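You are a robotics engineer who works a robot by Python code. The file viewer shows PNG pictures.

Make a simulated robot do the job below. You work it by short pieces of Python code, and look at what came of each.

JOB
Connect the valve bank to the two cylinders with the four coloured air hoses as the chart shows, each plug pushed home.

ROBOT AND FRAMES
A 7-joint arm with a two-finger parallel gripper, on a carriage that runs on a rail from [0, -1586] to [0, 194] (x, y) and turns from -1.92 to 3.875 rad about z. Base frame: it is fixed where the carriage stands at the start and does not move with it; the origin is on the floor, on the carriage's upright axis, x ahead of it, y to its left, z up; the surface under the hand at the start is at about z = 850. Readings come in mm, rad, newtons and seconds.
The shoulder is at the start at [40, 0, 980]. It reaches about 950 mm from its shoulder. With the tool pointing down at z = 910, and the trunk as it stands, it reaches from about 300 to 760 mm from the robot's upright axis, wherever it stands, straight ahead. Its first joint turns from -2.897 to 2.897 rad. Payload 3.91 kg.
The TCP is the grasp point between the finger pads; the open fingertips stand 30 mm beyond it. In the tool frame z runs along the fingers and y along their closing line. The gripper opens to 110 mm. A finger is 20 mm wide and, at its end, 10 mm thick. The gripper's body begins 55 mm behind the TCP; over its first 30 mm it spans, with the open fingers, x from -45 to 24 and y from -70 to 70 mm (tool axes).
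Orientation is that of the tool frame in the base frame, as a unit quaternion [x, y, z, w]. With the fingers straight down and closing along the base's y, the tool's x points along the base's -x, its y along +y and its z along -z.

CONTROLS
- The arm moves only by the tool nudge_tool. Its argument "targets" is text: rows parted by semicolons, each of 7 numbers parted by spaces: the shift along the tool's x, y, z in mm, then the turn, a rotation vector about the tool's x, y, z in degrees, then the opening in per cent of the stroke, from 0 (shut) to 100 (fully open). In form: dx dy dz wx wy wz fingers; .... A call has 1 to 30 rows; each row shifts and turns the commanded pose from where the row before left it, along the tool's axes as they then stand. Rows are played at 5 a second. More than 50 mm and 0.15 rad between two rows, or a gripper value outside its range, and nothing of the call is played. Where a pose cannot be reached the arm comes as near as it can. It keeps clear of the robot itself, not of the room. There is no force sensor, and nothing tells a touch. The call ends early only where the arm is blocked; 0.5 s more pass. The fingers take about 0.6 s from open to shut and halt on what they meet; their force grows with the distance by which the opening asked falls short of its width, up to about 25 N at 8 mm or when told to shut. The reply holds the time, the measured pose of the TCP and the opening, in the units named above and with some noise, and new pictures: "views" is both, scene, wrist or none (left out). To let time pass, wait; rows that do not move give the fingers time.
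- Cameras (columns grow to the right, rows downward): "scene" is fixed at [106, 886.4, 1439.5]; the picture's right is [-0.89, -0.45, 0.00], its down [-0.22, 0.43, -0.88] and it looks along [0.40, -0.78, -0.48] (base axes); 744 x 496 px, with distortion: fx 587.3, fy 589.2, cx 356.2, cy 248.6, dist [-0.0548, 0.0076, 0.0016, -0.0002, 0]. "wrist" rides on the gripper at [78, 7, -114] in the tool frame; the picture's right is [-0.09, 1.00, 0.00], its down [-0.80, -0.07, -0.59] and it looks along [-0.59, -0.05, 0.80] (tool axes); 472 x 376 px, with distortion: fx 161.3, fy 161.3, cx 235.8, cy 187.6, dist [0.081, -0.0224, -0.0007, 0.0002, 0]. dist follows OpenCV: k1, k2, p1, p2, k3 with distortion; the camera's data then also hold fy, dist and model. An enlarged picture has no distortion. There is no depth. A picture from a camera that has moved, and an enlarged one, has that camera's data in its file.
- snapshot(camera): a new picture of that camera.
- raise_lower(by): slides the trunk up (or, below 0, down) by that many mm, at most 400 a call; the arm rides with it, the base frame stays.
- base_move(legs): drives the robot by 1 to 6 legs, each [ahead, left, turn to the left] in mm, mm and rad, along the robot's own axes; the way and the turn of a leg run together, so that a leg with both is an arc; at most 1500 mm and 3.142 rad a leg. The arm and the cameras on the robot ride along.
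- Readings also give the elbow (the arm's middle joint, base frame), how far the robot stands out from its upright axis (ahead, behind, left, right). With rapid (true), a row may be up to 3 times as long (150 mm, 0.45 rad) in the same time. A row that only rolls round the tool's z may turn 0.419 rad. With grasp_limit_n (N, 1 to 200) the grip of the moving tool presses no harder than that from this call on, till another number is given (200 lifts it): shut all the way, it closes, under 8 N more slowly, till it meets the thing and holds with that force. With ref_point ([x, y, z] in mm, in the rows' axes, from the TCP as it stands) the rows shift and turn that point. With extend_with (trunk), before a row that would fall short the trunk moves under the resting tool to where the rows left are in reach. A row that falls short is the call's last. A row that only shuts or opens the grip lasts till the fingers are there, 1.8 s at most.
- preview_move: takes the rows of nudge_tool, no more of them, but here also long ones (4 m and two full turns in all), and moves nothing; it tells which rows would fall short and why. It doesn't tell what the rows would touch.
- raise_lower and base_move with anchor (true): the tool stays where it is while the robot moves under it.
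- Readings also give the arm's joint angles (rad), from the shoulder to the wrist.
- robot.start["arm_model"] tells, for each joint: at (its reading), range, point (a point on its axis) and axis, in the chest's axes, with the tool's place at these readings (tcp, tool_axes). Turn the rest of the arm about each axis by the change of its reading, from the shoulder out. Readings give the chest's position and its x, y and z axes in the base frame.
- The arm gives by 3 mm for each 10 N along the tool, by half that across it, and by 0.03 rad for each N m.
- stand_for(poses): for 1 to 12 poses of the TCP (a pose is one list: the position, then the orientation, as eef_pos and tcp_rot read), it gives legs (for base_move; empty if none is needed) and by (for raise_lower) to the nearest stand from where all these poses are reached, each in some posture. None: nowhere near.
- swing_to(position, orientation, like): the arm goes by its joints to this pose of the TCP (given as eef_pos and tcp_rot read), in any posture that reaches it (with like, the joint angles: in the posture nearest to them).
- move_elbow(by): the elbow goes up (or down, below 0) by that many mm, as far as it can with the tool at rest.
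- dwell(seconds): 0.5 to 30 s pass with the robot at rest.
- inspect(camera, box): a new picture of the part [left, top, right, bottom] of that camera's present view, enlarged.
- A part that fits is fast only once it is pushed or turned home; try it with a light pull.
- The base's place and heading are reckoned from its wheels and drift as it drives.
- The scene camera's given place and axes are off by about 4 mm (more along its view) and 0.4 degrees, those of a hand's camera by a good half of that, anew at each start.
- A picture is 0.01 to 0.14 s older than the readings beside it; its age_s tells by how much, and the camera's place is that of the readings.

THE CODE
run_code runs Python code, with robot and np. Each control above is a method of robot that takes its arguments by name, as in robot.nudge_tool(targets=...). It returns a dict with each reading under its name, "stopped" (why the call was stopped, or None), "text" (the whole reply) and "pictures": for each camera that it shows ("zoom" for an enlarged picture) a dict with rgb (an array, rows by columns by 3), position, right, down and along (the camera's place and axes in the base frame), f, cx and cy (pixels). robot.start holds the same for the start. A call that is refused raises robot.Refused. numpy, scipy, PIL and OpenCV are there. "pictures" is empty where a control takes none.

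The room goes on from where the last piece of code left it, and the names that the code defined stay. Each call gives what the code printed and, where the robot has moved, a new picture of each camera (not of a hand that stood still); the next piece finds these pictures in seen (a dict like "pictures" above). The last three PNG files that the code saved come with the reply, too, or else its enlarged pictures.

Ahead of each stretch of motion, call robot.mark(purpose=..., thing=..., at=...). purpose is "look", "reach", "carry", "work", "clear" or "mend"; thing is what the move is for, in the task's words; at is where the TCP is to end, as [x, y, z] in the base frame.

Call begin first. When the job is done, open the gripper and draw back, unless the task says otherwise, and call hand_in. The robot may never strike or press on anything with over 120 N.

Request:
begin()

```text
The code runs in /workdir/runs/start0.
t: 0.0
eef_pos: [367.2, -194.5, 1225.0]
tcp_rot: [0.0, 1.0, 0.0, 0.0]
gripper_width: 110.1
joint angles: [0.564, -0.031, 0.023, 1.517, 0.0, 1.656, -0.541]
elbow: [63.0, -13.9, 1361.4]
trunk travel left (down, up): [-425.0, 165.0]
robot x, y, heading: [-2.1, 1.5, 0.002]
stands out: [420.0, 209.0, 404.0, 1796.0]
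chest position: [-0.3, -0.6, 979.1]
chest axes: [[1.0, 0.0, 0.0], [0.0, 1.0, 0.0], [0.0, 0.0, 1.0]]
at 0 s; pictures: scene, wrist
```

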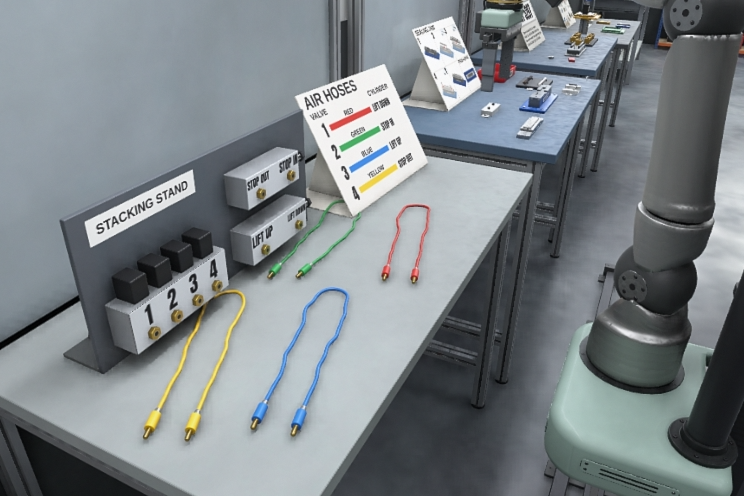

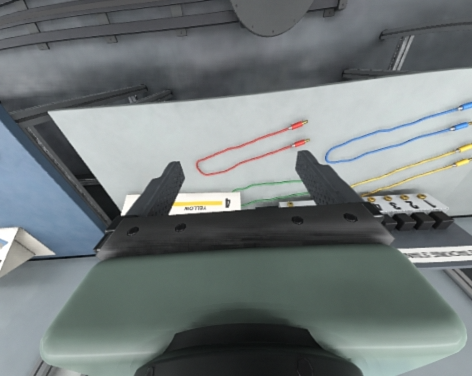

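```python
print(robot.start.keys())
print(robot.start['text'])
print(robot.start['arm_model'])
for k,v in robot.start['pictures'].items():
    print(k,{a:b for a,b in v.items() if a!='rgb'})
a=robot.inspect(camera='scene',box=[280,55,440,225])
b=robot.inspect(camera='scene',box=[200,130,330,280])
c=robot.inspect(camera='scene',box=[90,215,260,375])
print(a['text'])
for k,v in a['pictures'].items():
    print(k,{a:b for a,b in v.items() if a!='rgb'}, v['rgb'].shape)
```

```text
dict_keys(['stopped', 'text', 't', 'eef_pos', 'tcp_rot', 'gripper_width', 'joint angles', 'elbow', 'trunk travel left (down, up)', 'robot x, y, heading', 'stands out', 'chest position', 'chest axes', 'pictures', 'arm_model'])
t: 0.0
eef_pos: [367.2, -194.5, 1225.0]
tcp_rot: [0.0, 1.0, 0.0, 0.0]
gripper_width: 110.1
joint angles: [0.564, -0.031, 0.023, 1.517, 0.0, 1.656, -0.541]
elbow: [63.0, -13.9, 1361.4]
trunk travel left (down, up): [-425.0, 165.0]
robot x, y, heading: [-2.1, 1.5, 0.002]
stands out: [420.0, 209.0, 404.0, 1796.0]
chest position: [-0.3, -0.6, 979.1]
chest axes: [[1.0, 0.0, 0.0], [0.0, 1.0, 0.0], [0.0, 0.0, 1.0]]
{'at': [0.56287, -0.03124, 0.02199, 1.51599, 0.00052, 1.65684, -0.54105], 'range': [[-2.86234, 2.86234], [-1.46608, 2.05949], [-2.56563, 2.56563], [0.03491, 2.56563], [-2.86234, 2.86234], [-2.00713, 2.00713], [-3.00197, 3.00197]], 'point': [[40.0, 0.0, -160.0], [40.0, 0.0, 0.0], [37.0, 1.9, 113.9], [62.4, -13.1, 381.0], [158.0, -70.5, 428.6], [367.0, -196.1, 449.6], [367.0, -196.1, 379.6]], 'axis': [[0.0, 0.0, -1.0], [0.5336, 0.8457, 0.0], [-0.0264, 0.0166, 0.9995], [0.515, 0.8572, -0.0007], [0.854, -0.513, 0.0859], [0.515, 0.8572, -0.0001], [0.0, -0.0001, -1.0]], 'slides': [False, False, False, False, False, False, False], 'tcp': [367.0, -196.1, 244.6], 'tool_axes': [[-1.0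, 0.0, 0.0], [0.0, 1.0, -0.0001], [0.0, -0.0001, -1.0]]}
scene {'position': array([ 106. ,  886.4, 1439.5]), 'right': array([-0.8911, -0.4538,  0.    ]), 'down': array([-0.2172,  0.4266, -0.878 ]), 'along': array([ 0.3984, -0.7824, -0.4787]), 'f': 587.3, 'cx': 356.2, 'cy': 248.6, 'fy': 589.2, 'dist': array([-0.0548,  0.0076,  0.0016, -0.0002,  0.    ]), 'model': 'radial', 'age_s': 0.017}
wrist {'position': array([ 289.6, -189.4, 1339.9]), 'right': array([ 0.0875,  0.9961, -0.0017]), 'down': array([ 0.8011, -0.0694,  0.5946]), 'along': array([ 0.5922, -0.0534, -0.804 ]), 'f': 161.3, 'cx': 235.8, 'cy': 187.6, 'fy': 161.3, 'dist': array([ 0.081 , -0.0224, -0.0007,  0.0002,  0.    ]), 'model': 'radial', 'age_s': 0.035}
2.92 times; it has an f, cx and cy of its own
zoom {'position': array([ 106. ,  886.4, 1439.5]), 'right': array([-0.8911, -0.4538,  0.    ]), 'down': array([-0.2172,  0.4266, -0.878 ]), 'along': array([ 0.3984, -0.7824, -0.4787]), 'f': 1717.0, 'cx': 360.6, 'cy': 569.0, 'age_s': 0.017} (500, 744, 3)
at 0 s; pictures: 002_zoom.png, 003_zoom.png, 004_zoom.png
```

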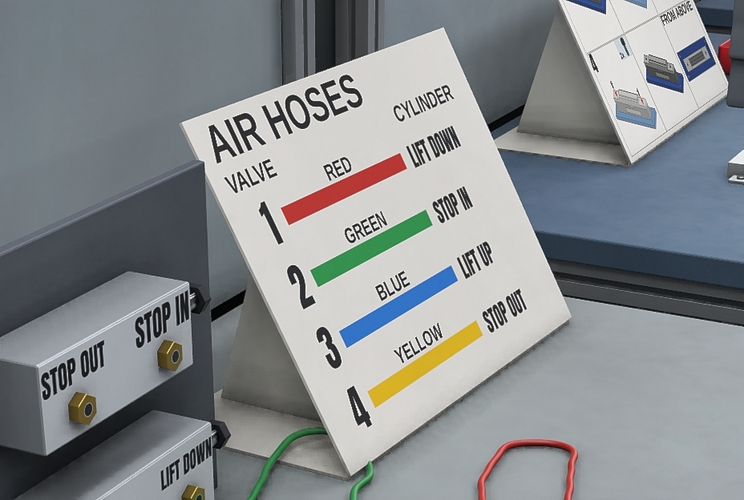

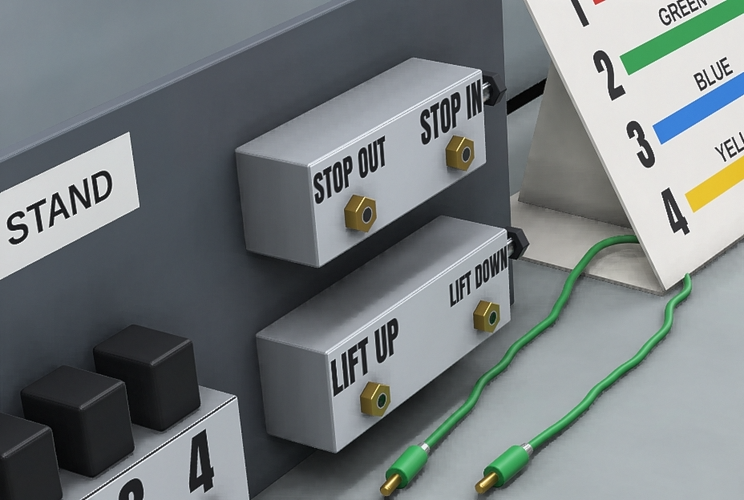

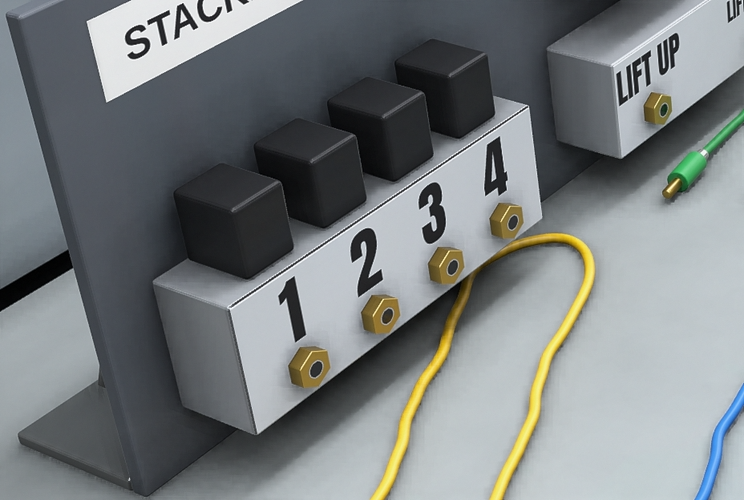

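```python
import cv2, numpy as np
from PIL import Image
from scipy.spatial.transform import Rotation as Rot
np.set_printoptions(precision=2,suppress=True,linewidth=160)
def camR(c):
    R=np.array([c['right'],c['down'],c['along']],float)
    u,s,vt=np.linalg.svd(R); return u@vt
def ray(c,uv):
    K=np.array([[c['f'],0,c['cx']],[0,c.get('fy',c['f']),c['cy']],[0,0,1.]])
    if 'dist' in c:
        p=cv2.undistortPointsIter(np.array([[uv]],float),K,np.array(c['dist']),None,None,(3,100,1e-9))[0,0]
    else:
        p=np.array([(uv[0]-c['cx'])/c['f'],(uv[1]-c['cy'])/c['f']])
    d=camR(c).T@np.array([p[0],p[1],1.]); return np.array(c['position'],float),d/np.linalg.norm(d)
def onz(c,uv,z):
    o,d=ray(c,uv); return o+d*(z-o[2])/d[2]
def onplane(c,uv,p0,n):
    o,d=ray(c,uv); return o+d*np.dot(np.array(p0)-o,n)/np.dot(d,n)
def proj(c,P):
    P=np.atleast_2d(np.array(P,float))
    q=(P-c['position'])@camR(c).T
    K=np.array([[c['f'],0,c['cx']],[0,c.get('fy',c['f']),c['cy']],[0,0,1.]])
    uv,_=cv2.projectPoints(q,np.zeros(3),np.zeros(3),K,np.array(c.get('dist',np.zeros(5)),float))
    return uv.reshape(-1,2).squeeze()
def tri(obs):
    A=np.zeros((3,3));b=np.zeros(3)
    for c,uv in obs:
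        o,d=ray(c,uv);M=np.eye(3)-np.outer(d,d);A+=M;b+=M@o
    P=np.linalg.solve(A,b)
    return P,[np.round(proj(c,P)-uv,1) for c,uv in obs]
def zoom(cam,box):
    return robot.inspect(camera=cam,box=list(map(int,box)))['pictures']['zoom']
S0=robot.start['pictures']['scene'];W0=robot.start['pictures']['wrist']
zA=zoom('scene',[120,380,240,460])
zB=zoom('scene',[220,375,340,455])
zW=zoom('wrist',[280,90,472,240])
for n,uv in dict(y1=(146,438),y2=(188,441),b1=(253,431),b2=(293,436),g1=(269,277),g2=(298,277),r1=(384,281),r2=(414,284)).items():
    print(n,onz(S0,uv,855))
```

```text
y1 [603.72 519.4  855.  ]
y2 [550.93 497.51 855.  ]
b1 [485.58 443.74 855.  ]
b2 [433.49 426.76 855.  ]
g1 [689.79 107.45 855.  ]
g2 [640.32  82.23 855.  ]
r1 [487.86  20.81 855.  ]
r2 [433.31   4.98 855.  ]
at 0 s; pictures: 005_zoom.png, 006_zoom.png, 007_zoom.png
```

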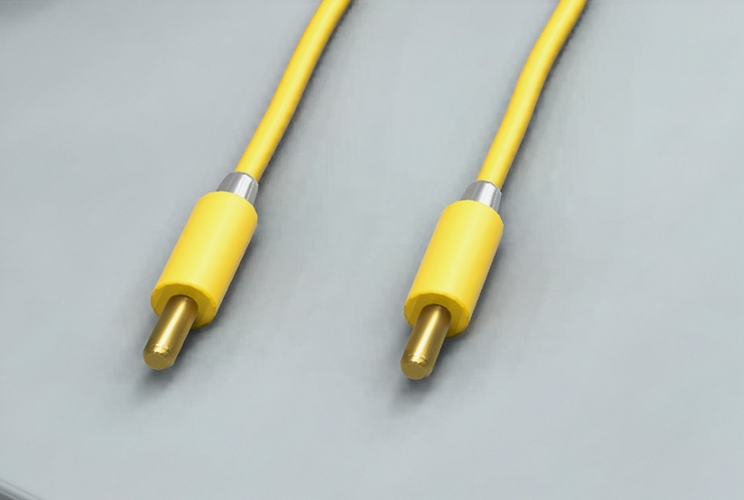

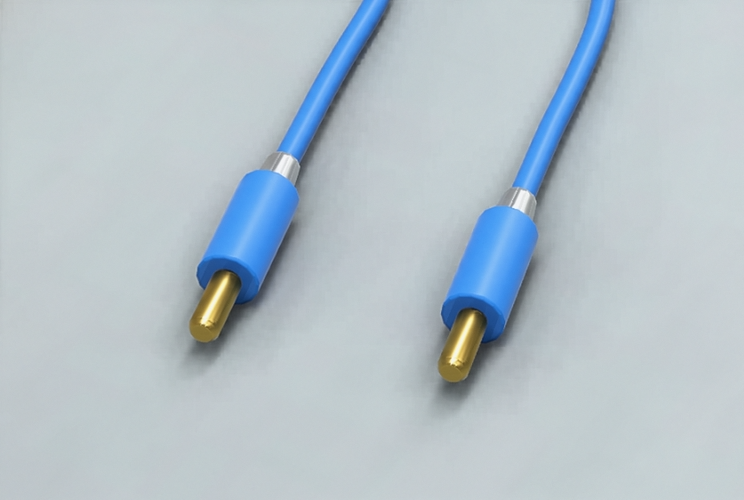

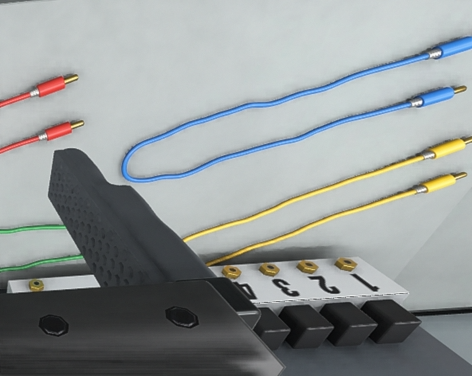

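```python
zV=zoom('scene',[130,270,240,350])
zWV=zoom('wrist',[360,175,440,235])
zWP=zoom('wrist',[412,95,472,180])
```

```text
at 0 s; pictures: 008_zoom.png, 009_zoom.png, 010_zoom.png
```

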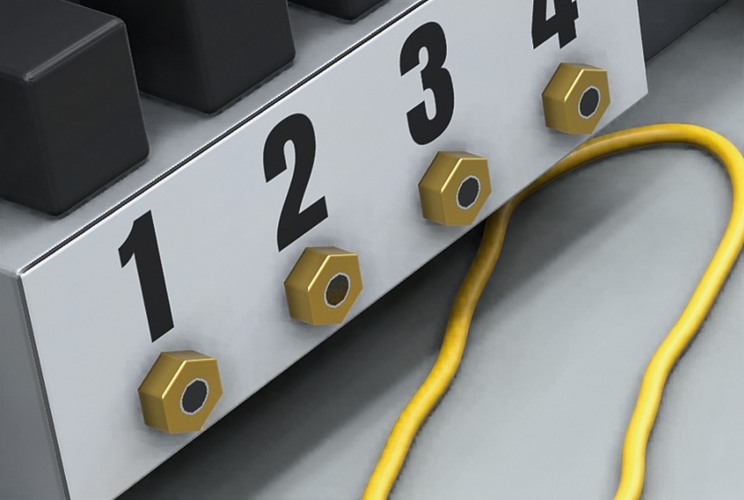

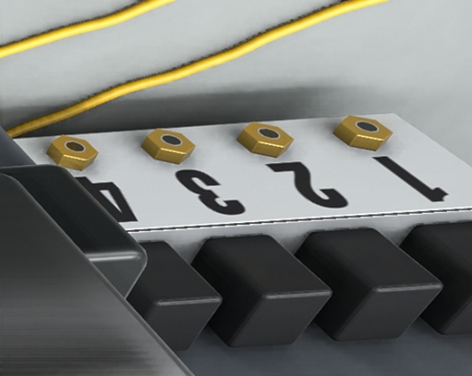

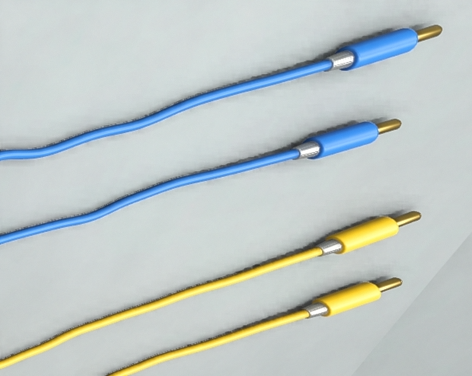

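```python
zC=zoom('scene',[220,160,330,270])
zRG=zoom('scene',[255,195,440,295])
zWR=zoom('wrist',[180,105,330,220])
```

```text
at 0 s; pictures: 011_zoom.png, 012_zoom.png, 013_zoom.png
```

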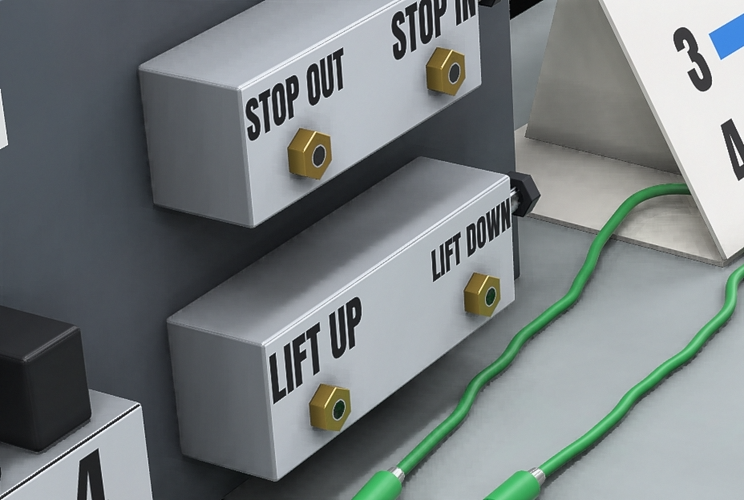

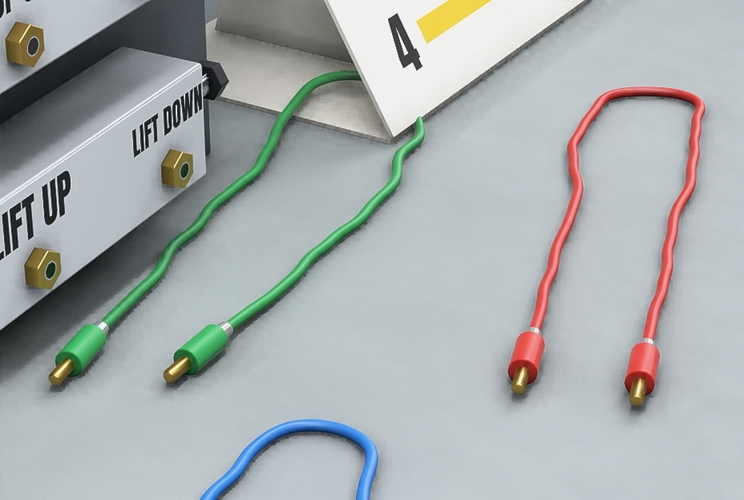

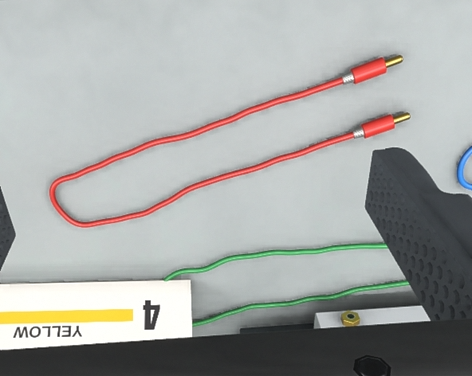

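```python
V={}
for n,a,b in [(1,(195,396),(367,127)),(2,(337,289),(268,133)),(3,(468,191),(170,140)),(4,(590,101),(73,146))]:
    P,e=tri([(zV,a),(zWV,b)]);V[n]=P;print(n,P,e)
for n,c,a,d,b in [('y1tip',zA,(159,358),zWP,(401,281)),('y2tip',zA,(415,367),zWP,(420,214)),('b1tip',zB,(205,331),zWP,(400,123)),('b2tip',zB,(453,370),zWP,(441,29)),
  ('r1',zRG,(518,389),zWR,(410,116)),('r2',zRG,(637,401),zWR,(402,58)),('liftdown',zC,(490,296),zWR,(351,316))]:
    P,e=tri([(c,a),(d,b)]);print(n,P,e)
```

```text
1 [697.97 386.96 903.25] [array([4.8, 5.2]), array([0.9, 3.1])]
2 [698.18 336.86 903.04] [array([5. , 5.4]), array([1. , 3.4])]
3 [698.57 286.64 902.94] [array([4.3, 4.7]), array([0.8, 3. ])]
4 [698.51 236.33 902.74] [array([3.8, 4.2]), array([0.7, 2.8])]
y1tip [601.1  520.63 856.12] [array([8.2, 7.2]), array([0.7, 3.3])]
y2tip [550.04 497.68 856.14] [array([9.7, 7.9]), array([0.5, 4. ])]
b1tip [485.48 441.16 856.22] [array([7.9, 5.6]), array([0.1, 3.5])]
b2tip [431.46 426.32 856.36] [array([9.4, 5.8]), array([-0.3,  4.3])]
r1 [488.96  16.77 854.8 ] [array([1.8, 1.1]), array([0.1, 1.1])]
r2 [434.62   0.41 854.24] [array([2.9, 1.4]), array([0.1, 1.7])]
liftdown [699.49 -28.62 902.76] [array([1.3, 1.4]), array([0.1, 0.7])]
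at 0 s; pictures: none, as the robot has not moved
```

```python
ex=np.array([1.,0,0])
for n,uv in dict(LU=(339,408),LD=(490,296),SO=(319,155),SI=(454,73)).items():
    print(n,onplane(zC,uv,[699,0,0],ex))
for n,uv in [(1,(195,396)),(2,(337,289)),(3,(468,191)),(4,(590,101))]:
    print(n,onplane(zV,uv,[699,0,0],ex))
print('blocks')
for uv in [(275,481),(262,343),(510,175),(514,300),(254,227),(238,88),(481,84)]:
    print(uv,onplane(zC,uv,[707,0,0],ex))
for uv in [(20,273),(647,90)]:
    print(uv,onplane(zV,uv,[707,0,0],ex))
print('green1',[onz(zRG,uv,857).round() for uv in [(55,378),(68,363),(97,333),(105,325),(165,262),(210,210),(262,165),(290,110),(330,77),(355,76)]])
print('green2',[onz(zRG,uv,857).round() for uv in [(170,376),(186,362),(217,336),(228,327),(300,270),(390,185),(405,150),(420,125)]])
print('red',[onz(zRG,uv,857).round() for uv in [(518,389),(522,372),(531,340),(572,150),(605,95),(700,100),(646,350),(640,385),(637,401)]])
print('yel',[onz(zA,uv,857.5).round(1) for uv in [(159,358),(184,304),(227,212),(245,178),(330,10),(415,367),(437,312),(474,220),(489,186)]])
print('blue',[onz(zB,uv,857.5).round(1) for uv in [(205,331),(227,278),(268,190),(287,156),(453,370),(473,317),(508,227),(525,192)]])
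print('table',[onz(S0,uv,850).round() for uv in [(533,174),(322,494),(0,400),(0,350),(430,157)]])
print('chart',[onz(S0,uv,850).round() for uv in [(353,217),(428,163),(308,203)]])
z1=zoom('scene',[300,175,400,245])
z2=zoom('scene',[250,240,330,295])
z3=zoom('scene',[360,245,440,298])
```

```text
LU [699.    92.46 904.81]
LD [699.   -26.87 904.33]
SO [ 699.    91.9 1019. ]
SI [ 699.     -7.61 1018.71]
1 [699.   387.18 904.59]
2 [699.   337.4  904.78]
3 [699.   287.47 904.78]
4 [699.   237.08 904.4 ]
blocks
(275, 481) [707.   129.12 886.52]
(262, 343) [707.   128.88 950.2 ]
(510, 175) [707.   -60.9  948.97]
(514, 300) [707.   -59.46 886.11]
(254, 227) [ 707.    126.89 1000.33]
(238, 88) [ 707.    128.46 1059.07]
(481, 84) [ 707.    -40.55 1000.52]
(20, 273) [707.   421.68 959.62]
(647, 90) [707.   204.57 887.51]
green1 [array([689., 110., 857.]), array([691.,  96., 857.]), array([694.,  66., 857.]), array([695.,  57., 857.]), array([704., -11., 857.]), array([713., -72., 857.]), array([ 716., -133.,  857.]), array([ 738., -204.,  857.]), array([ 740., -256.,  857.]), array([ 727., -264.,  857.])]
green2 [array([641.,  84., 857.]), array([641.,  69., 857.]), array([640.,  41., 857.]), array([640.,  31., 857.]), array([637., -36., 857.]), array([ 641., -143.,  857.]), array([ 653., -186.,  857.]), array([ 661., -220.,  857.])]
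red [array([489.,  20., 857.]), array([493.,   5., 857.]), array([502., -25., 857.]), array([ 569., -229.,  857.]), array([ 581., -307.,  857.]), array([ 529., -326.,  857.]), array([448., -41., 857.]), array([439., -10., 857.]), array([435.,   4., 857.])]
yel [array([603. , 520.8, 857.5]), array([609.5, 506.8, 857.5]), array([621.1, 481.7, 857.5]), array([625.2, 471.8, 857.5]), array([647.5, 419.8, 857.5]), array([552.4, 497.8, 857.5]), array([558.7, 483.5, 857.5]), array([569.9, 458.4, 857.5]), array([574. , 448.6, 857.5])]
blue [array([487.1, 441.6, 857.5]), array([492. , 426.6, 857.5]), array([499.7, 400.2, 857.5]), array([502.1, 389.2, 857.5]), array([433.5, 426.7, 857.5]), array([437.8, 411.9, 857.5]), array([445.2, 385.4, 857.5]), array([447.6, 374.3, 857.5])]
table [array([ 357., -680.,  850.]), array([356., 485., 850.]), array([850., 563., 850.]), array([956., 489., 850.]), array([ 658., -676.,  850.])]
chart [array([ 673., -210.,  850.]), array([ 645., -626.,  850.]), array([ 807., -231.,  850.])]
at 0 s; pictures: 014_zoom.png, 015_zoom.png, 016_zoom.png
```

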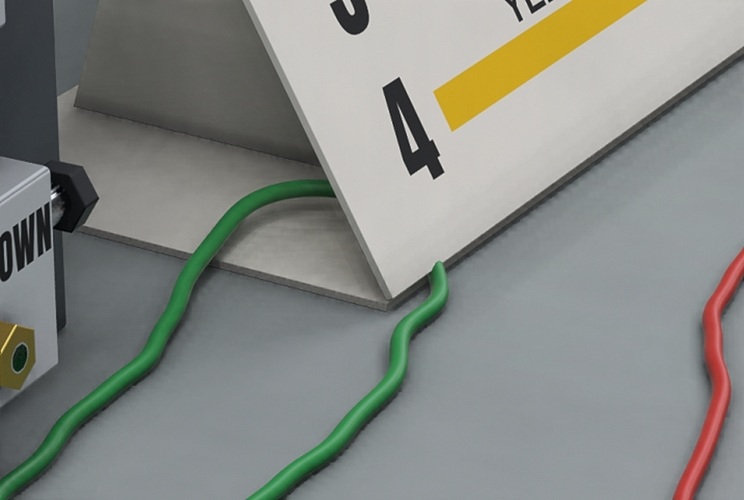

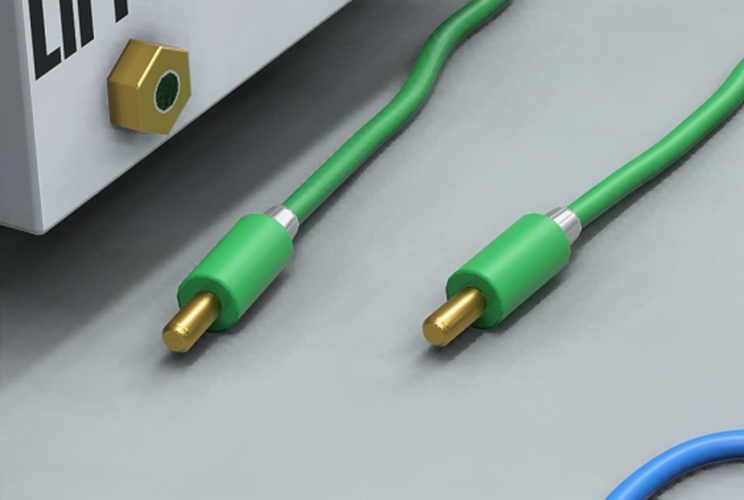

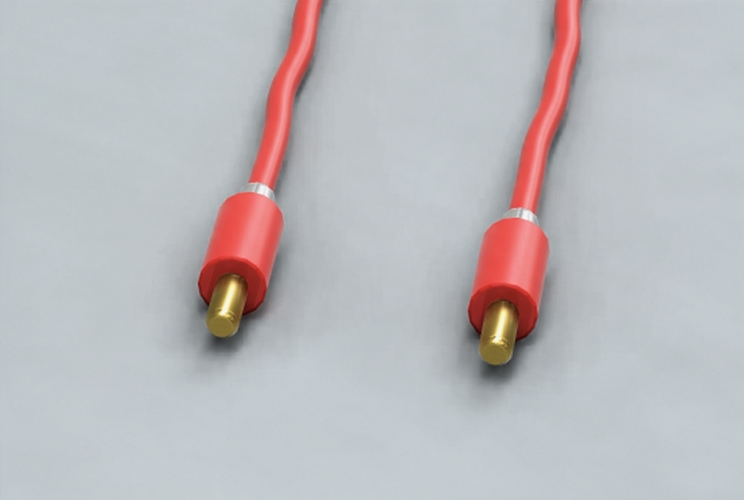

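```python
def pose(r): return np.array(r['eef_pos'],float),Rot.from_quat(r['tcp_rot']).as_matrix()
p0,R0=pose(robot.start)
def totool(P,p,R): return R.T@(P-p)
print('cam in tool',totool(W0['position'],p0,R0),(camR(W0)@R0))
for xt in (10,24,30):
    print('xt',xt)
    for uv in [(174,161),(301,151),(97,250),(122,216),(370,203),(392,240),(97,262),(398,254),(42,345),(437,325),(165,345),(325,345)]:
        print(uv,totool(onplane(W0,uv,p0+R0[:,0]*xt,R0[:,0]),p0,R0).round(1))
zf=zoom('wrist',[100,140,200,230]); zf2=zoom('wrist',[285,135,395,230])
zs=zoom('scene',[40,90,340,390])
```

```text
cam in tool [  77.6    5.1 -114.9] [[-0.09  1.    0.  ]
 [-0.8  -0.07 -0.59]
 [-0.59 -0.05  0.8 ]]
xt 10
(174, 161) [ 10.  -60.9  27. ]
(301, 151) [10.  59.1 26.5]
(97, 250) [ 10.  -69.1 -66.6]
(122, 216) [ 10.  -70.2 -44. ]
(370, 203) [ 10.   72.6 -45.9]
(392, 240) [ 10.   66.8 -69.1]
(97, 262) [ 10.  -64.6 -72.9]
(398, 254) [ 10.   64.3 -75.6]
(42, 345) [  10.   -63.1 -100.6]
(437, 325) [ 10.   58.4 -98. ]
(165, 345) [  10.   -22.6 -101.6]
(325, 345) [  10.    24.8 -102.2]
xt 24
(174, 161) [ 24.  -47.3  -2.4]
(301, 151) [24.  47.9 -2.8]
(97, 250) [ 24.  -53.7 -76.6]
(122, 216) [ 24.  -54.6 -58.7]
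(370, 203) [ 24.   58.6 -60.2]
(392, 240) [ 24.   54.  -78.6]
(97, 262) [ 24.  -50.1 -81.6]
(398, 254) [ 24.   52.  -83.7]
(42, 345) [  24.   -49.  -103.6]
(437, 325) [  24.    47.4 -101.5]
(165, 345) [  24.   -16.9 -104.4]
(325, 345) [  24.    20.8 -104.8]
xt 30
(174, 161) [ 30.  -41.4 -15. ]
(301, 151) [ 30.   43.1 -15.4]
(97, 250) [ 30.  -47.1 -80.9]
(122, 216) [ 30.  -47.9 -65. ]
(370, 203) [ 30.   52.6 -66.3]
(392, 240) [ 30.   48.5 -82.7]
(97, 262) [ 30.  -43.9 -85.3]
(398, 254) [ 30.   46.8 -87.2]
(42, 345) [  30.   -42.9 -104.8]
(437, 325) [  30.    42.6 -103. ]
(165, 345) [  30.   -14.4 -105.5]
(325, 345) [  30.   19. -106.]
at 0 s; pictures: 017_zoom.png, 018_zoom.png, 019_zoom.png
```

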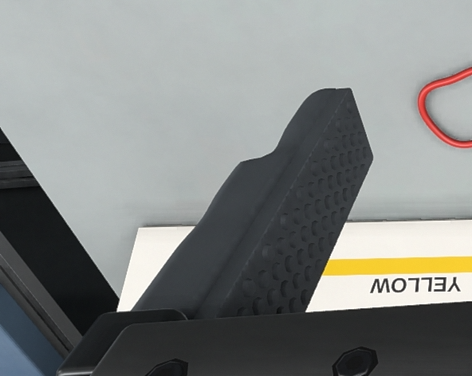

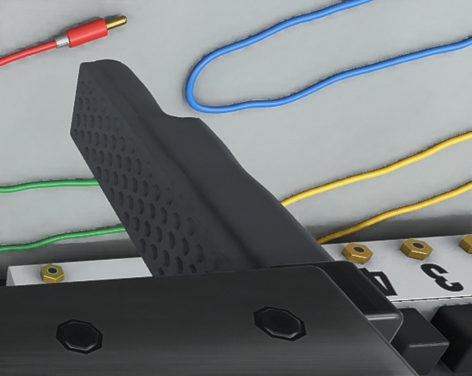

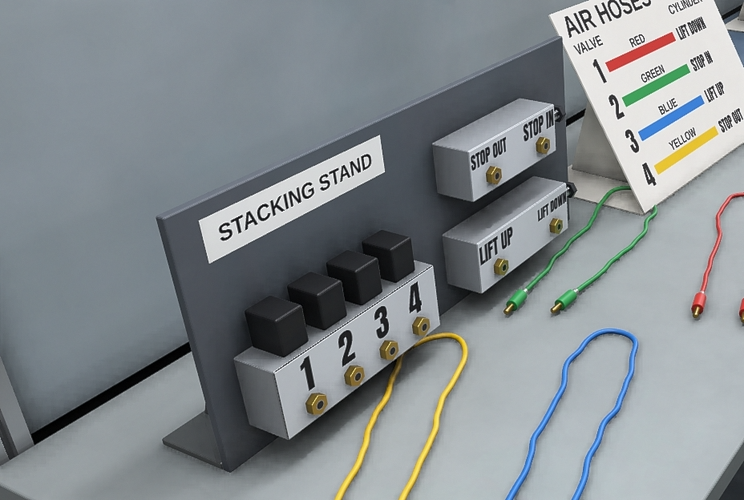

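```python
from scipy.interpolate import CubicSpline, PchipInterpolator
from scipy.spatial.transform import RotationSpline
TILT=24.
def toolR(head,tilt=TILT,roll=0.):
    a=np.radians(tilt)
    R=np.array([[-np.cos(a),0,np.sin(a)],[0,1,0],[-np.sin(a),0,-np.cos(a)]])
    return Rot.from_euler('z',head,degrees=True).as_matrix()@Rot.from_euler('x',roll,degrees=True).as_matrix()@R
def quat(R): return Rot.from_matrix(R).as_quat()
def P7(p,R): return list(map(float,p))+list(map(float,quat(R)))
poses=[P7([640,45,883],toolR(90)),P7([619,485,883],toolR(113)),P7([445,-35,883],toolR(106)),P7([445,388,883],toolR(106)),
 P7([674,387,929],toolR(0)),P7([674,-27,929],toolR(0)),P7([674,-8,1044],toolR(0)),P7([674,92,1044],toolR(0))]
r=robot.stand_for(poses=poses);print(r['text'])
AM=robot.start['arm_model']
def fk(q,chest):
    T=np.eye(4);pts=[]
    for i in range(7):
        ax=np.array(AM['axis'][i]);ax=ax/np.linalg.norm(ax);pt=np.array(AM['point'][i])
        pts.append(T[:3,:3]@pt+T[:3,3]+chest)
        Ri=Rot.from_rotvec(ax*(q[i]-AM['at'][i])).as_matrix()
        Ti=np.eye(4);Ti[:3,:3]=Ri;Ti[:3,3]=pt-Ri@pt;T=T@Ti
    return T[:3,:3]@np.array(AM['tcp'])+T[:3,3]+chest,T[:3,:3]@np.array(AM['tool_axes']).T,np.array(pts)
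from scipy.optimize import least_squares
def ik(p,R,chest,q0):
    def f(q):
        a,b,_=fk(q,chest);return np.r_[a-p,300*Rot.from_matrix(b.T@R).as_rotvec(),5*q[2]]
    rg=np.array(AM['range']);s=least_squares(f,q0,bounds=(rg[:,0],rg[:,1]));return s.x,np.linalg.norm(s.fun[:6])
for cy in (0,185):
  for P in poses:
    q,e=ik(np.array(P[:3]),Rot.from_quat(P[3:]).as_matrix(),np.array([0,cy,980.]),np.array(AM['at']));print(cy,P[:3],q,round(e,1))
```

```text
legs: [[0.0, 150.0, 0.0]]
by: 100.0
0 [640.0, 45.0, 883.0] [ 0.06  0.73  0.    1.43  0.48  1.06 -1.89] 0.0
0 [619.0, 485.0, 883.0] [-0.59  1.26  0.    0.38  0.42  1.43 -1.43] 0.0
0 [445.0, -35.0, 883.0] [ 0.26  0.39  0.    2.04  0.43  0.99 -2.4 ] 0.0
0 [445.0, 388.0, 883.0] [-0.62  0.56  0.    1.74  0.58  0.78 -1.63] 0.0
0 [674.0, 387.0, 929.0] [-0.61  0.89  0.    0.99 -0.3   0.93  0.75] 0.0
0 [674.0, -27.0, 929.0] [ 0.05  0.55  0.    1.61  0.04  0.57 -0.08] 0.0
0 [674.0, -8.0, 1044.0] [ 0.01  0.44  0.    1.44  0.01  0.84 -0.02] 0.0
0 [674.0, 92.0, 1044.0] [-0.17  0.46  0.    1.41 -0.09  0.85  0.21] 0.0
185 [640.0, 45.0, 883.0] [ 0.36  0.83  0.    1.24  0.41  1.25 -2.09] 0.0
185 [619.0, 485.0, 883.0] [-0.35  0.86  0.    1.18  0.46  1.17 -1.82] 0.0
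185 [445.0, -35.0, 883.0] [ 0.61  0.55  0.    1.76  0.28  1.18 -2.61] 0.0
185 [445.0, 388.0, 883.0] [-0.28  0.39  0.    2.03  0.6   0.81 -2.01] 0.0
185 [674.0, 387.0, 929.0] [-0.35  0.64  0.    1.46 -0.23  0.66  0.5 ] 0.0
185 [674.0, -27.0, 929.0] [ 0.37  0.64  0.    1.44  0.24  0.67 -0.52] 0.0
185 [674.0, -8.0, 1044.0] [ 0.34  0.53  0.    1.3   0.17  0.92 -0.41] 0.0
185 [674.0, 92.0, 1044.0] [ 0.17  0.46  0.    1.41  0.09  0.85 -0.21] 0.0
at 0 s; pictures: scene, wrist
```

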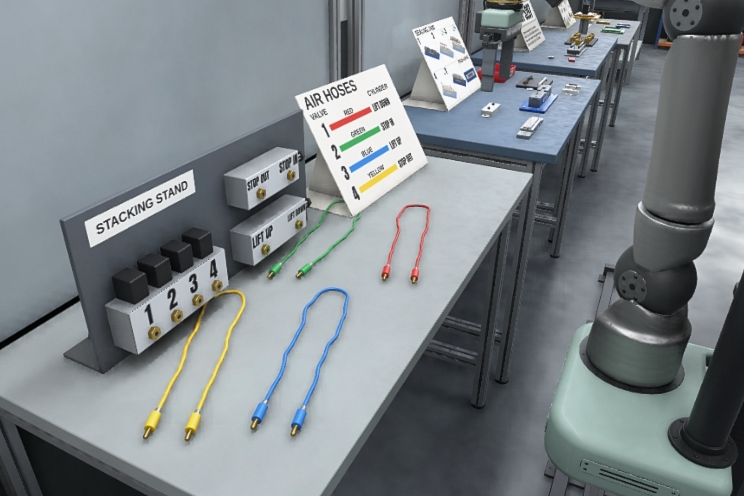

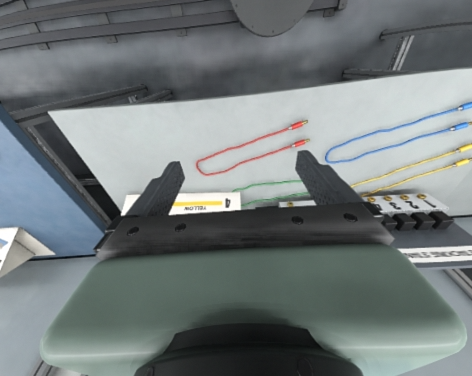

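```python
robot.mark(purpose='reach',thing='green hose plug',at=[640,45,883])
r=robot.base_move(legs=[[0,160,0]]);print(r['text'])
r1=robot.snapshot(camera='wrist');print(r1['text']);W1=r1['pictures']['wrist']
zW1a=zoom('wrist',[215,160,295,224]);zW1b=zoom('wrist',[330,150,410,214])
```

```text
t: 1.6
eef_pos: [367.1, -35.7, 1224.6]
tcp_rot: [0.0, 1.0, 0.0, 0.0]
gripper_width: 110.1
joint angles: [0.564, -0.031, 0.023, 1.517, 0.0, 1.656, -0.541]
elbow: [62.9, 148.1, 1362.0]
trunk travel left (down, up): [-425.0, 165.0]
robot x, y, heading: [1.1, 162.1, -0.002]
stands out: [420.0, 209.0, 244.0, 1956.0]
chest position: [-0.6, 160.0, 980.1]
chest axes: [[1.0, 0.0, 0.0], [0.0, 1.0, -0.0001], [0.0, 0.0001, 1.0]]
taken
at 2 s; pictures: scene, wrist, 024_zoom.png, 025_zoom.png
```

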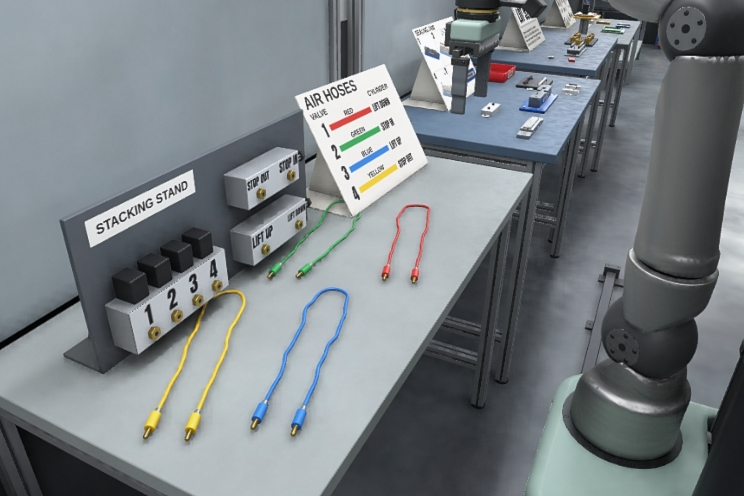

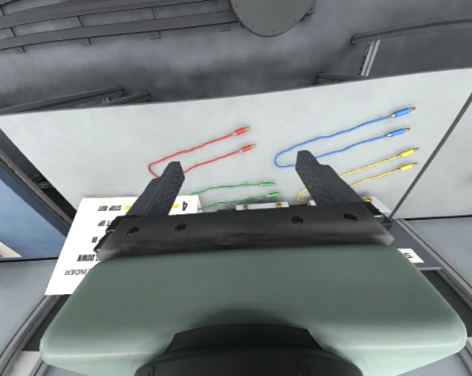

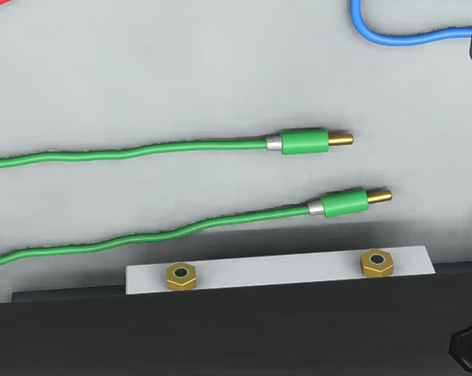

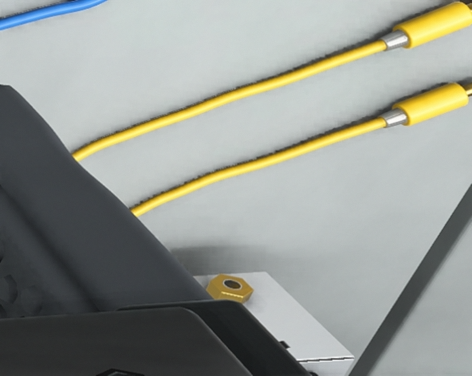

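```python
for n,c,a,d,b in [('g2tip',z2,(435,332),zW1a,(353,138)),('g1tip',z2,(175,338),zW1a,(391,194)),('g2front',z2,(476,299),zW1a,(328,140)),('g1front',z2,(206,302),zW1a,(366,199)),
  ('g2fer',z2,(570,216),zW1a,(267,143)),('LU',z2,(169,91),zW1a,(377,259)),('LD',zC,(490,296),zW1a,(181,272)),('V1',zV,(195,396),zW1b,(232,285))]:
    P,e=tri([(c,a),(d,b)]);print(n,P,e)
zg=zoom('scene',[410,0,560,125])
pc,Rc=pose(r)
def overlay(c,pts,fn,lines=(),scale=1):
    im=np.ascontiguousarray(c['rgb']).copy()
    if scale!=1: im=cv2.resize(im,None,fx=scale,fy=scale,interpolation=cv2.INTER_CUBIC)
    cv=lambda uv:tuple(np.round(((np.array(uv)+.5)*scale-.5)*16).astype(int).tolist())
    for P in pts:
        cv2.circle(im,cv(proj(c,P)),32,(255,0,255),-1,cv2.LINE_AA,4)
    for L in lines:
        uv=proj(c,L)
        for a,b in zip(uv[:-1],uv[1:]): cv2.line(im,cv(a),cv(b),(255,0,255),1,cv2.LINE_AA,4)
    if fn: Image.fromarray(im).save(fn)
    return im
def tw(L,p,R): return np.array(L,float)@R.T+p
def boxl(x0,x1,y0,y1,z0,z1,p,R):
    L=[[(x0,y0,z),(x1,y0,z),(x1,y1,z),(x0,y1,z),(x0,y0,z)] for z in (z0,z1)]+[[(x,y,z0),(x,y,z1)] for x in (x0,x1) for y in (y0,y1)]
    return [tw(l,p,R) for l in L]
overlay(zg,[pc,tw([78,7,-114],pc,Rc)],'o1.png',boxl(-10,10,55,65,0,30,pc,Rc)+boxl(-10,10,-65,-55,0,30,pc,Rc)+boxl(-45,24,-70,70,-85,-55,pc,Rc));
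Image.fromarray(zg['rgb']).save('o2.png')
```

```text
g2tip [642.2   82.65 855.55] [array([1.3, 1.1]), array([0.1, 0.6])]
g1tip [689.14 109.61 855.67] [array([1.5, 1.4]), array([0.1, 0.6])]
g2front [641.94  67.17 855.62] [array([0.2, 0.2]), array([0. , 0.1])]
g1front [692.19  93.82 855.21] [array([1.2, 1.2]), array([0.1, 0.5])]
g2fer [640.9   29.39 856.36] [array([1.8, 1.6]), array([0.1, 0.8])]
LU [699.83  91.11 903.43] [array([-0.9, -1. ]), array([-0.1, -0.4])]
LD [700.9  -29.7  902.74] [array([-0.1, -0.1]), array([-0. , -0.1])]
V1 [698.99 386.95 904.12] [array([1. , 1.1]), array([0.2, 0.6])]
at 2 s; pictures: o1.png, o2.png
```

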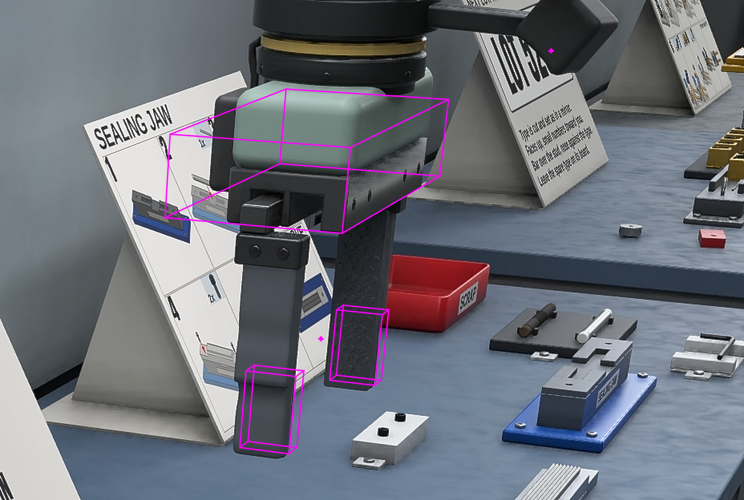

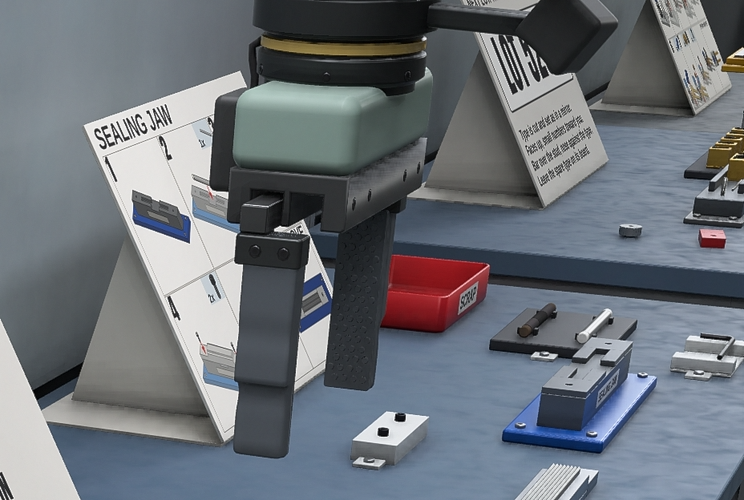

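```python
CT=np.array([2.3,0,26.6])   # pinch point in the tool frame
def s2pose(s):
    R=toolR(s[3],s[4],s[5]);return np.array(s[:3],float)-R@CT,R
cmdp=np.array([367.0,-36.0,1224.8]);cmdR=toolR(0,0,0)
cur=np.r_[cmdp+cmdR@CT,0,0,0,110.]
LOG=[]
def plan(wps,vmax=42.,wmax=0.135,ramp=2.0,nmin=2):
    S=np.array([cur]+[list(w) for w in wps],float)
    d=[max(np.linalg.norm(b[:3]-a[:3])/vmax,np.radians(np.linalg.norm(b[3:6]-a[3:6]))/wmax,1e-3) for a,b in zip(S[:-1],S[1:])]
    u=np.r_[0,np.cumsum(d)]
    f=PchipInterpolator(u,S,axis=0) if len(S)>2 else (lambda t:S[0]+np.multiply.outer(np.asarray(t)/u[-1],S[1]-S[0]))
    uu=np.linspace(0,u[-1],400);SS=f(uu);PP=[s2pose(s) for s in SS]
    dd=[max(np.linalg.norm(b[0]-a[0])/vmax,Rot.from_matrix(a[1].T@b[1]).magnitude()/wmax,1e-7) for a,b in zip(PP[:-1],PP[1:])]
    L=np.r_[0,np.cumsum(dd)]
    n=nmin
    while True:
        k=np.arange(n)+.5;v=np.minimum(1,np.minimum(k,n-k)/ramp)
        if v.sum()>=L[-1]:break
        n+=1
    return list(f(np.interp(np.cumsum(v)/v.sum()*L[-1],L,uu)))
def rows(states):
    p,R=cmdp,cmdR;out=[]
    for s in states:
        p2,R2=s2pose(s);d=R.T@(p2-p);w=np.degrees(Rot.from_matrix(R.T@R2).as_rotvec())
        out.append(' '.join('%.3f'%v for v in list(d)+list(w)+[min(100,max(0,s[6]/1.1))]));p,R=p2,R2
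    return '; '.join(out)
def run(states,**kw):
    global cmdp,cmdR,cur,last
    assert len(states)<=30,len(states)
    r=robot.nudge_tool(targets=rows(states),**kw);last=r
    cur=np.array(states[-1],float);cmdp,cmdR=s2pose(cur)
    p,R=pose(r)
    print('n',len(states),'t',r['t'],'stopped',r['stopped'],'pinch',(p+R@CT).round(1),'err',(p-cmdp).round(1),'rot',np.degrees(Rot.from_matrix(R@cmdR.T).as_rotvec()).round(2),'w',r['gripper_width'],'q',r['joint angles'],'chest',r['chest position'])
    if r['stopped']: print(r['text'])
    return r
st=plan([[520,10,1060,60,18,0,60],[622,38,915,83,24,0,38]])
for s in st:print(s)
pv=robot.preview_move(targets=rows(st));print(pv['text'])
```

```text
[ 367.98  -34.96 1196.9     1.76    0.56    0.    108.62]
[ 378.21  -31.76 1192.01    7.04    2.22    0.    104.45]
[ 392.81  -27.25 1183.11   14.09    4.42    0.     98.83]
[ 408.57  -22.47 1171.5    21.15    6.6     0.     93.14]
[ 425.57  -17.38 1157.16   28.21    8.75    0.     87.36]
[ 443.92  -11.96 1140.08   35.28   10.88    0.     81.49]
[ 463.71   -6.18 1120.3    42.36   12.98    0.     75.5 ]
[ 485.08   -0.   1097.88   49.46   15.04    0.     69.37]
[ 508.17    6.62 1072.91   56.56   17.05    0.     63.1 ]
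[ 533.09   13.7  1044.77   63.6    18.98    0.     56.72]
[ 556.82   20.3  1013.42   69.51   20.57    0.     51.21]
[579.13  26.41 981.01  74.52  21.88   0.    46.43]
[600.72  32.27 948.1   78.95  23.01   0.    42.08]
[616.69  36.57 923.28  82.02  23.76   0.    39.  ]
[622.  38. 915.  83.  24.   0.  38.]
every row is in reach
at 2 s; pictures: scene, wrist
```

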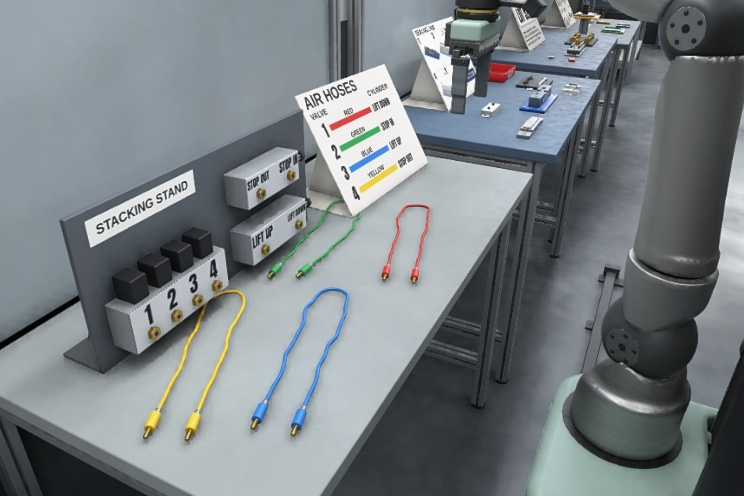

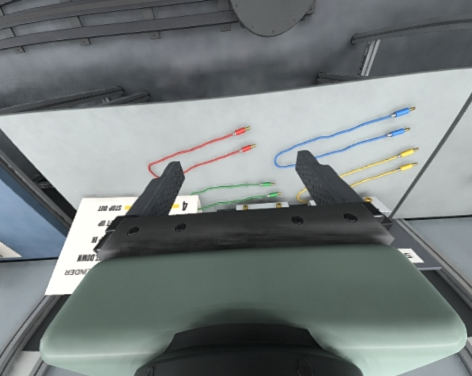

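```python
r=run(st)
def still(n=6):
    # pictures at rest, the camera's place averaged over several readings
    cs=[robot.snapshot(camera='wrist')['pictures']['wrist'] for i in range(n)]
    print(np.array([c['position'] for c in cs]).std(0),np.array([c['along'] for c in cs]).std(0)*1000)
    return cs[-1]
W2=still()
zS2=zoom('scene',[250,220,350,290]);zW2=zoom('wrist',[195,60,315,190])
print({a:b for a,b in zW2.items() if a!='rgb'})
```

```text
n 15 t 5.4 stopped None pinch [622.2  40.9 913.3] err [ 0.4  2.8 -1.7] rot [0.21 0.24 0.34] w 38.0 q [0.482, 0.696, 0.204, 1.332, 0.297, 1.229, -1.885] chest [-0.7, 161.8, 979.6]
[0. 0. 0.] [0. 0. 0.]
{'position': array([ 602.2,  -84.5, 1012. ]), 'right': array([-0.98,  0.2 ,  0.04]), 'down': array([0.13, 0.48, 0.87]), 'along': array([ 0.15,  0.86, -0.49]), 'f': 486.0, 'cx': 179.8, 'cy': 369.0, 'age_s': 0.039}
at 5 s; pictures: scene, wrist, 037_zoom.png, 038_zoom.png
```

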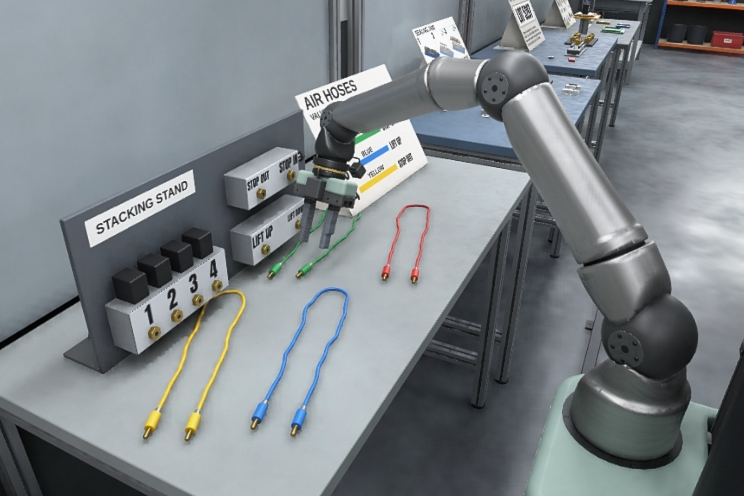

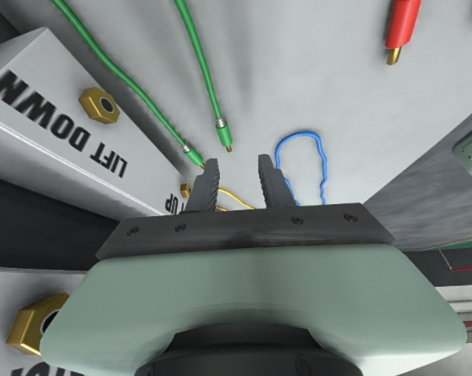

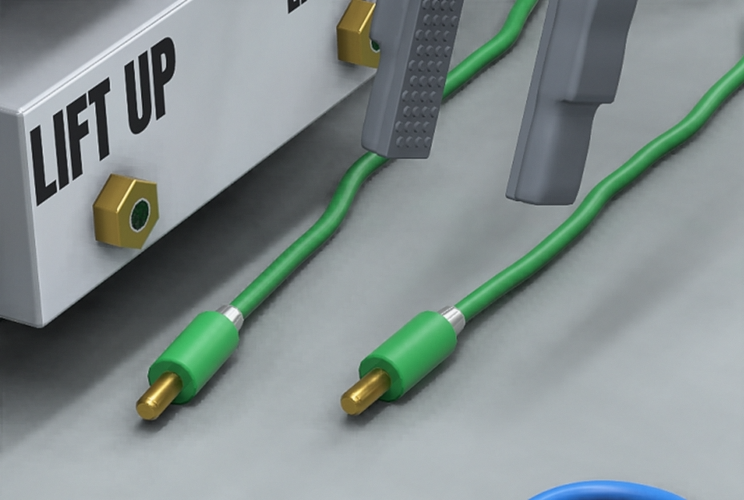

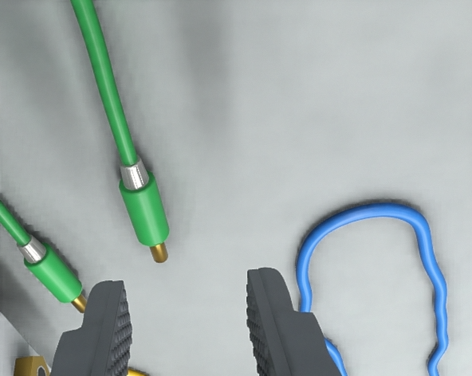

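```python
rA=last
pA,RA=pose(rA)
print('cam in tool',totool(W2['position'],pA,RA),(camR(W2)@RA).round(4), rA['tcp_rot'], rA['eef_pos'])
print('W0',totool(W0['position'],p0,R0),(camR(W0)@R0).round(4))
print(fk(np.array(rA['joint angles']),np.array([0,160,980.]))[0],cmdp)
zW2a=zoom('wrist',[195,112,275,176]);zW2b=zoom('wrist',[70,72,150,136]);zW2c=zoom('wrist',[355,20,435,84])
```

```text
cam in tool [  77.58    5.8  -115.37] [[-0.09  1.    0.  ]
 [-0.8  -0.07 -0.59]
 [-0.59 -0.05  0.81]] [-0.65, 0.731, 0.141, 0.155] [621.3, 32.1, 938.5]
W0 [  77.6    5.1 -114.9] [[-0.09  1.    0.  ]
 [-0.8  -0.07 -0.59]
 [-0.59 -0.05  0.8 ]]
[621.84  29.85 940.19] [620.94  29.35 940.24]
at 5 s; pictures: 040_zoom.png, 041_zoom.png, 042_zoom.png
```

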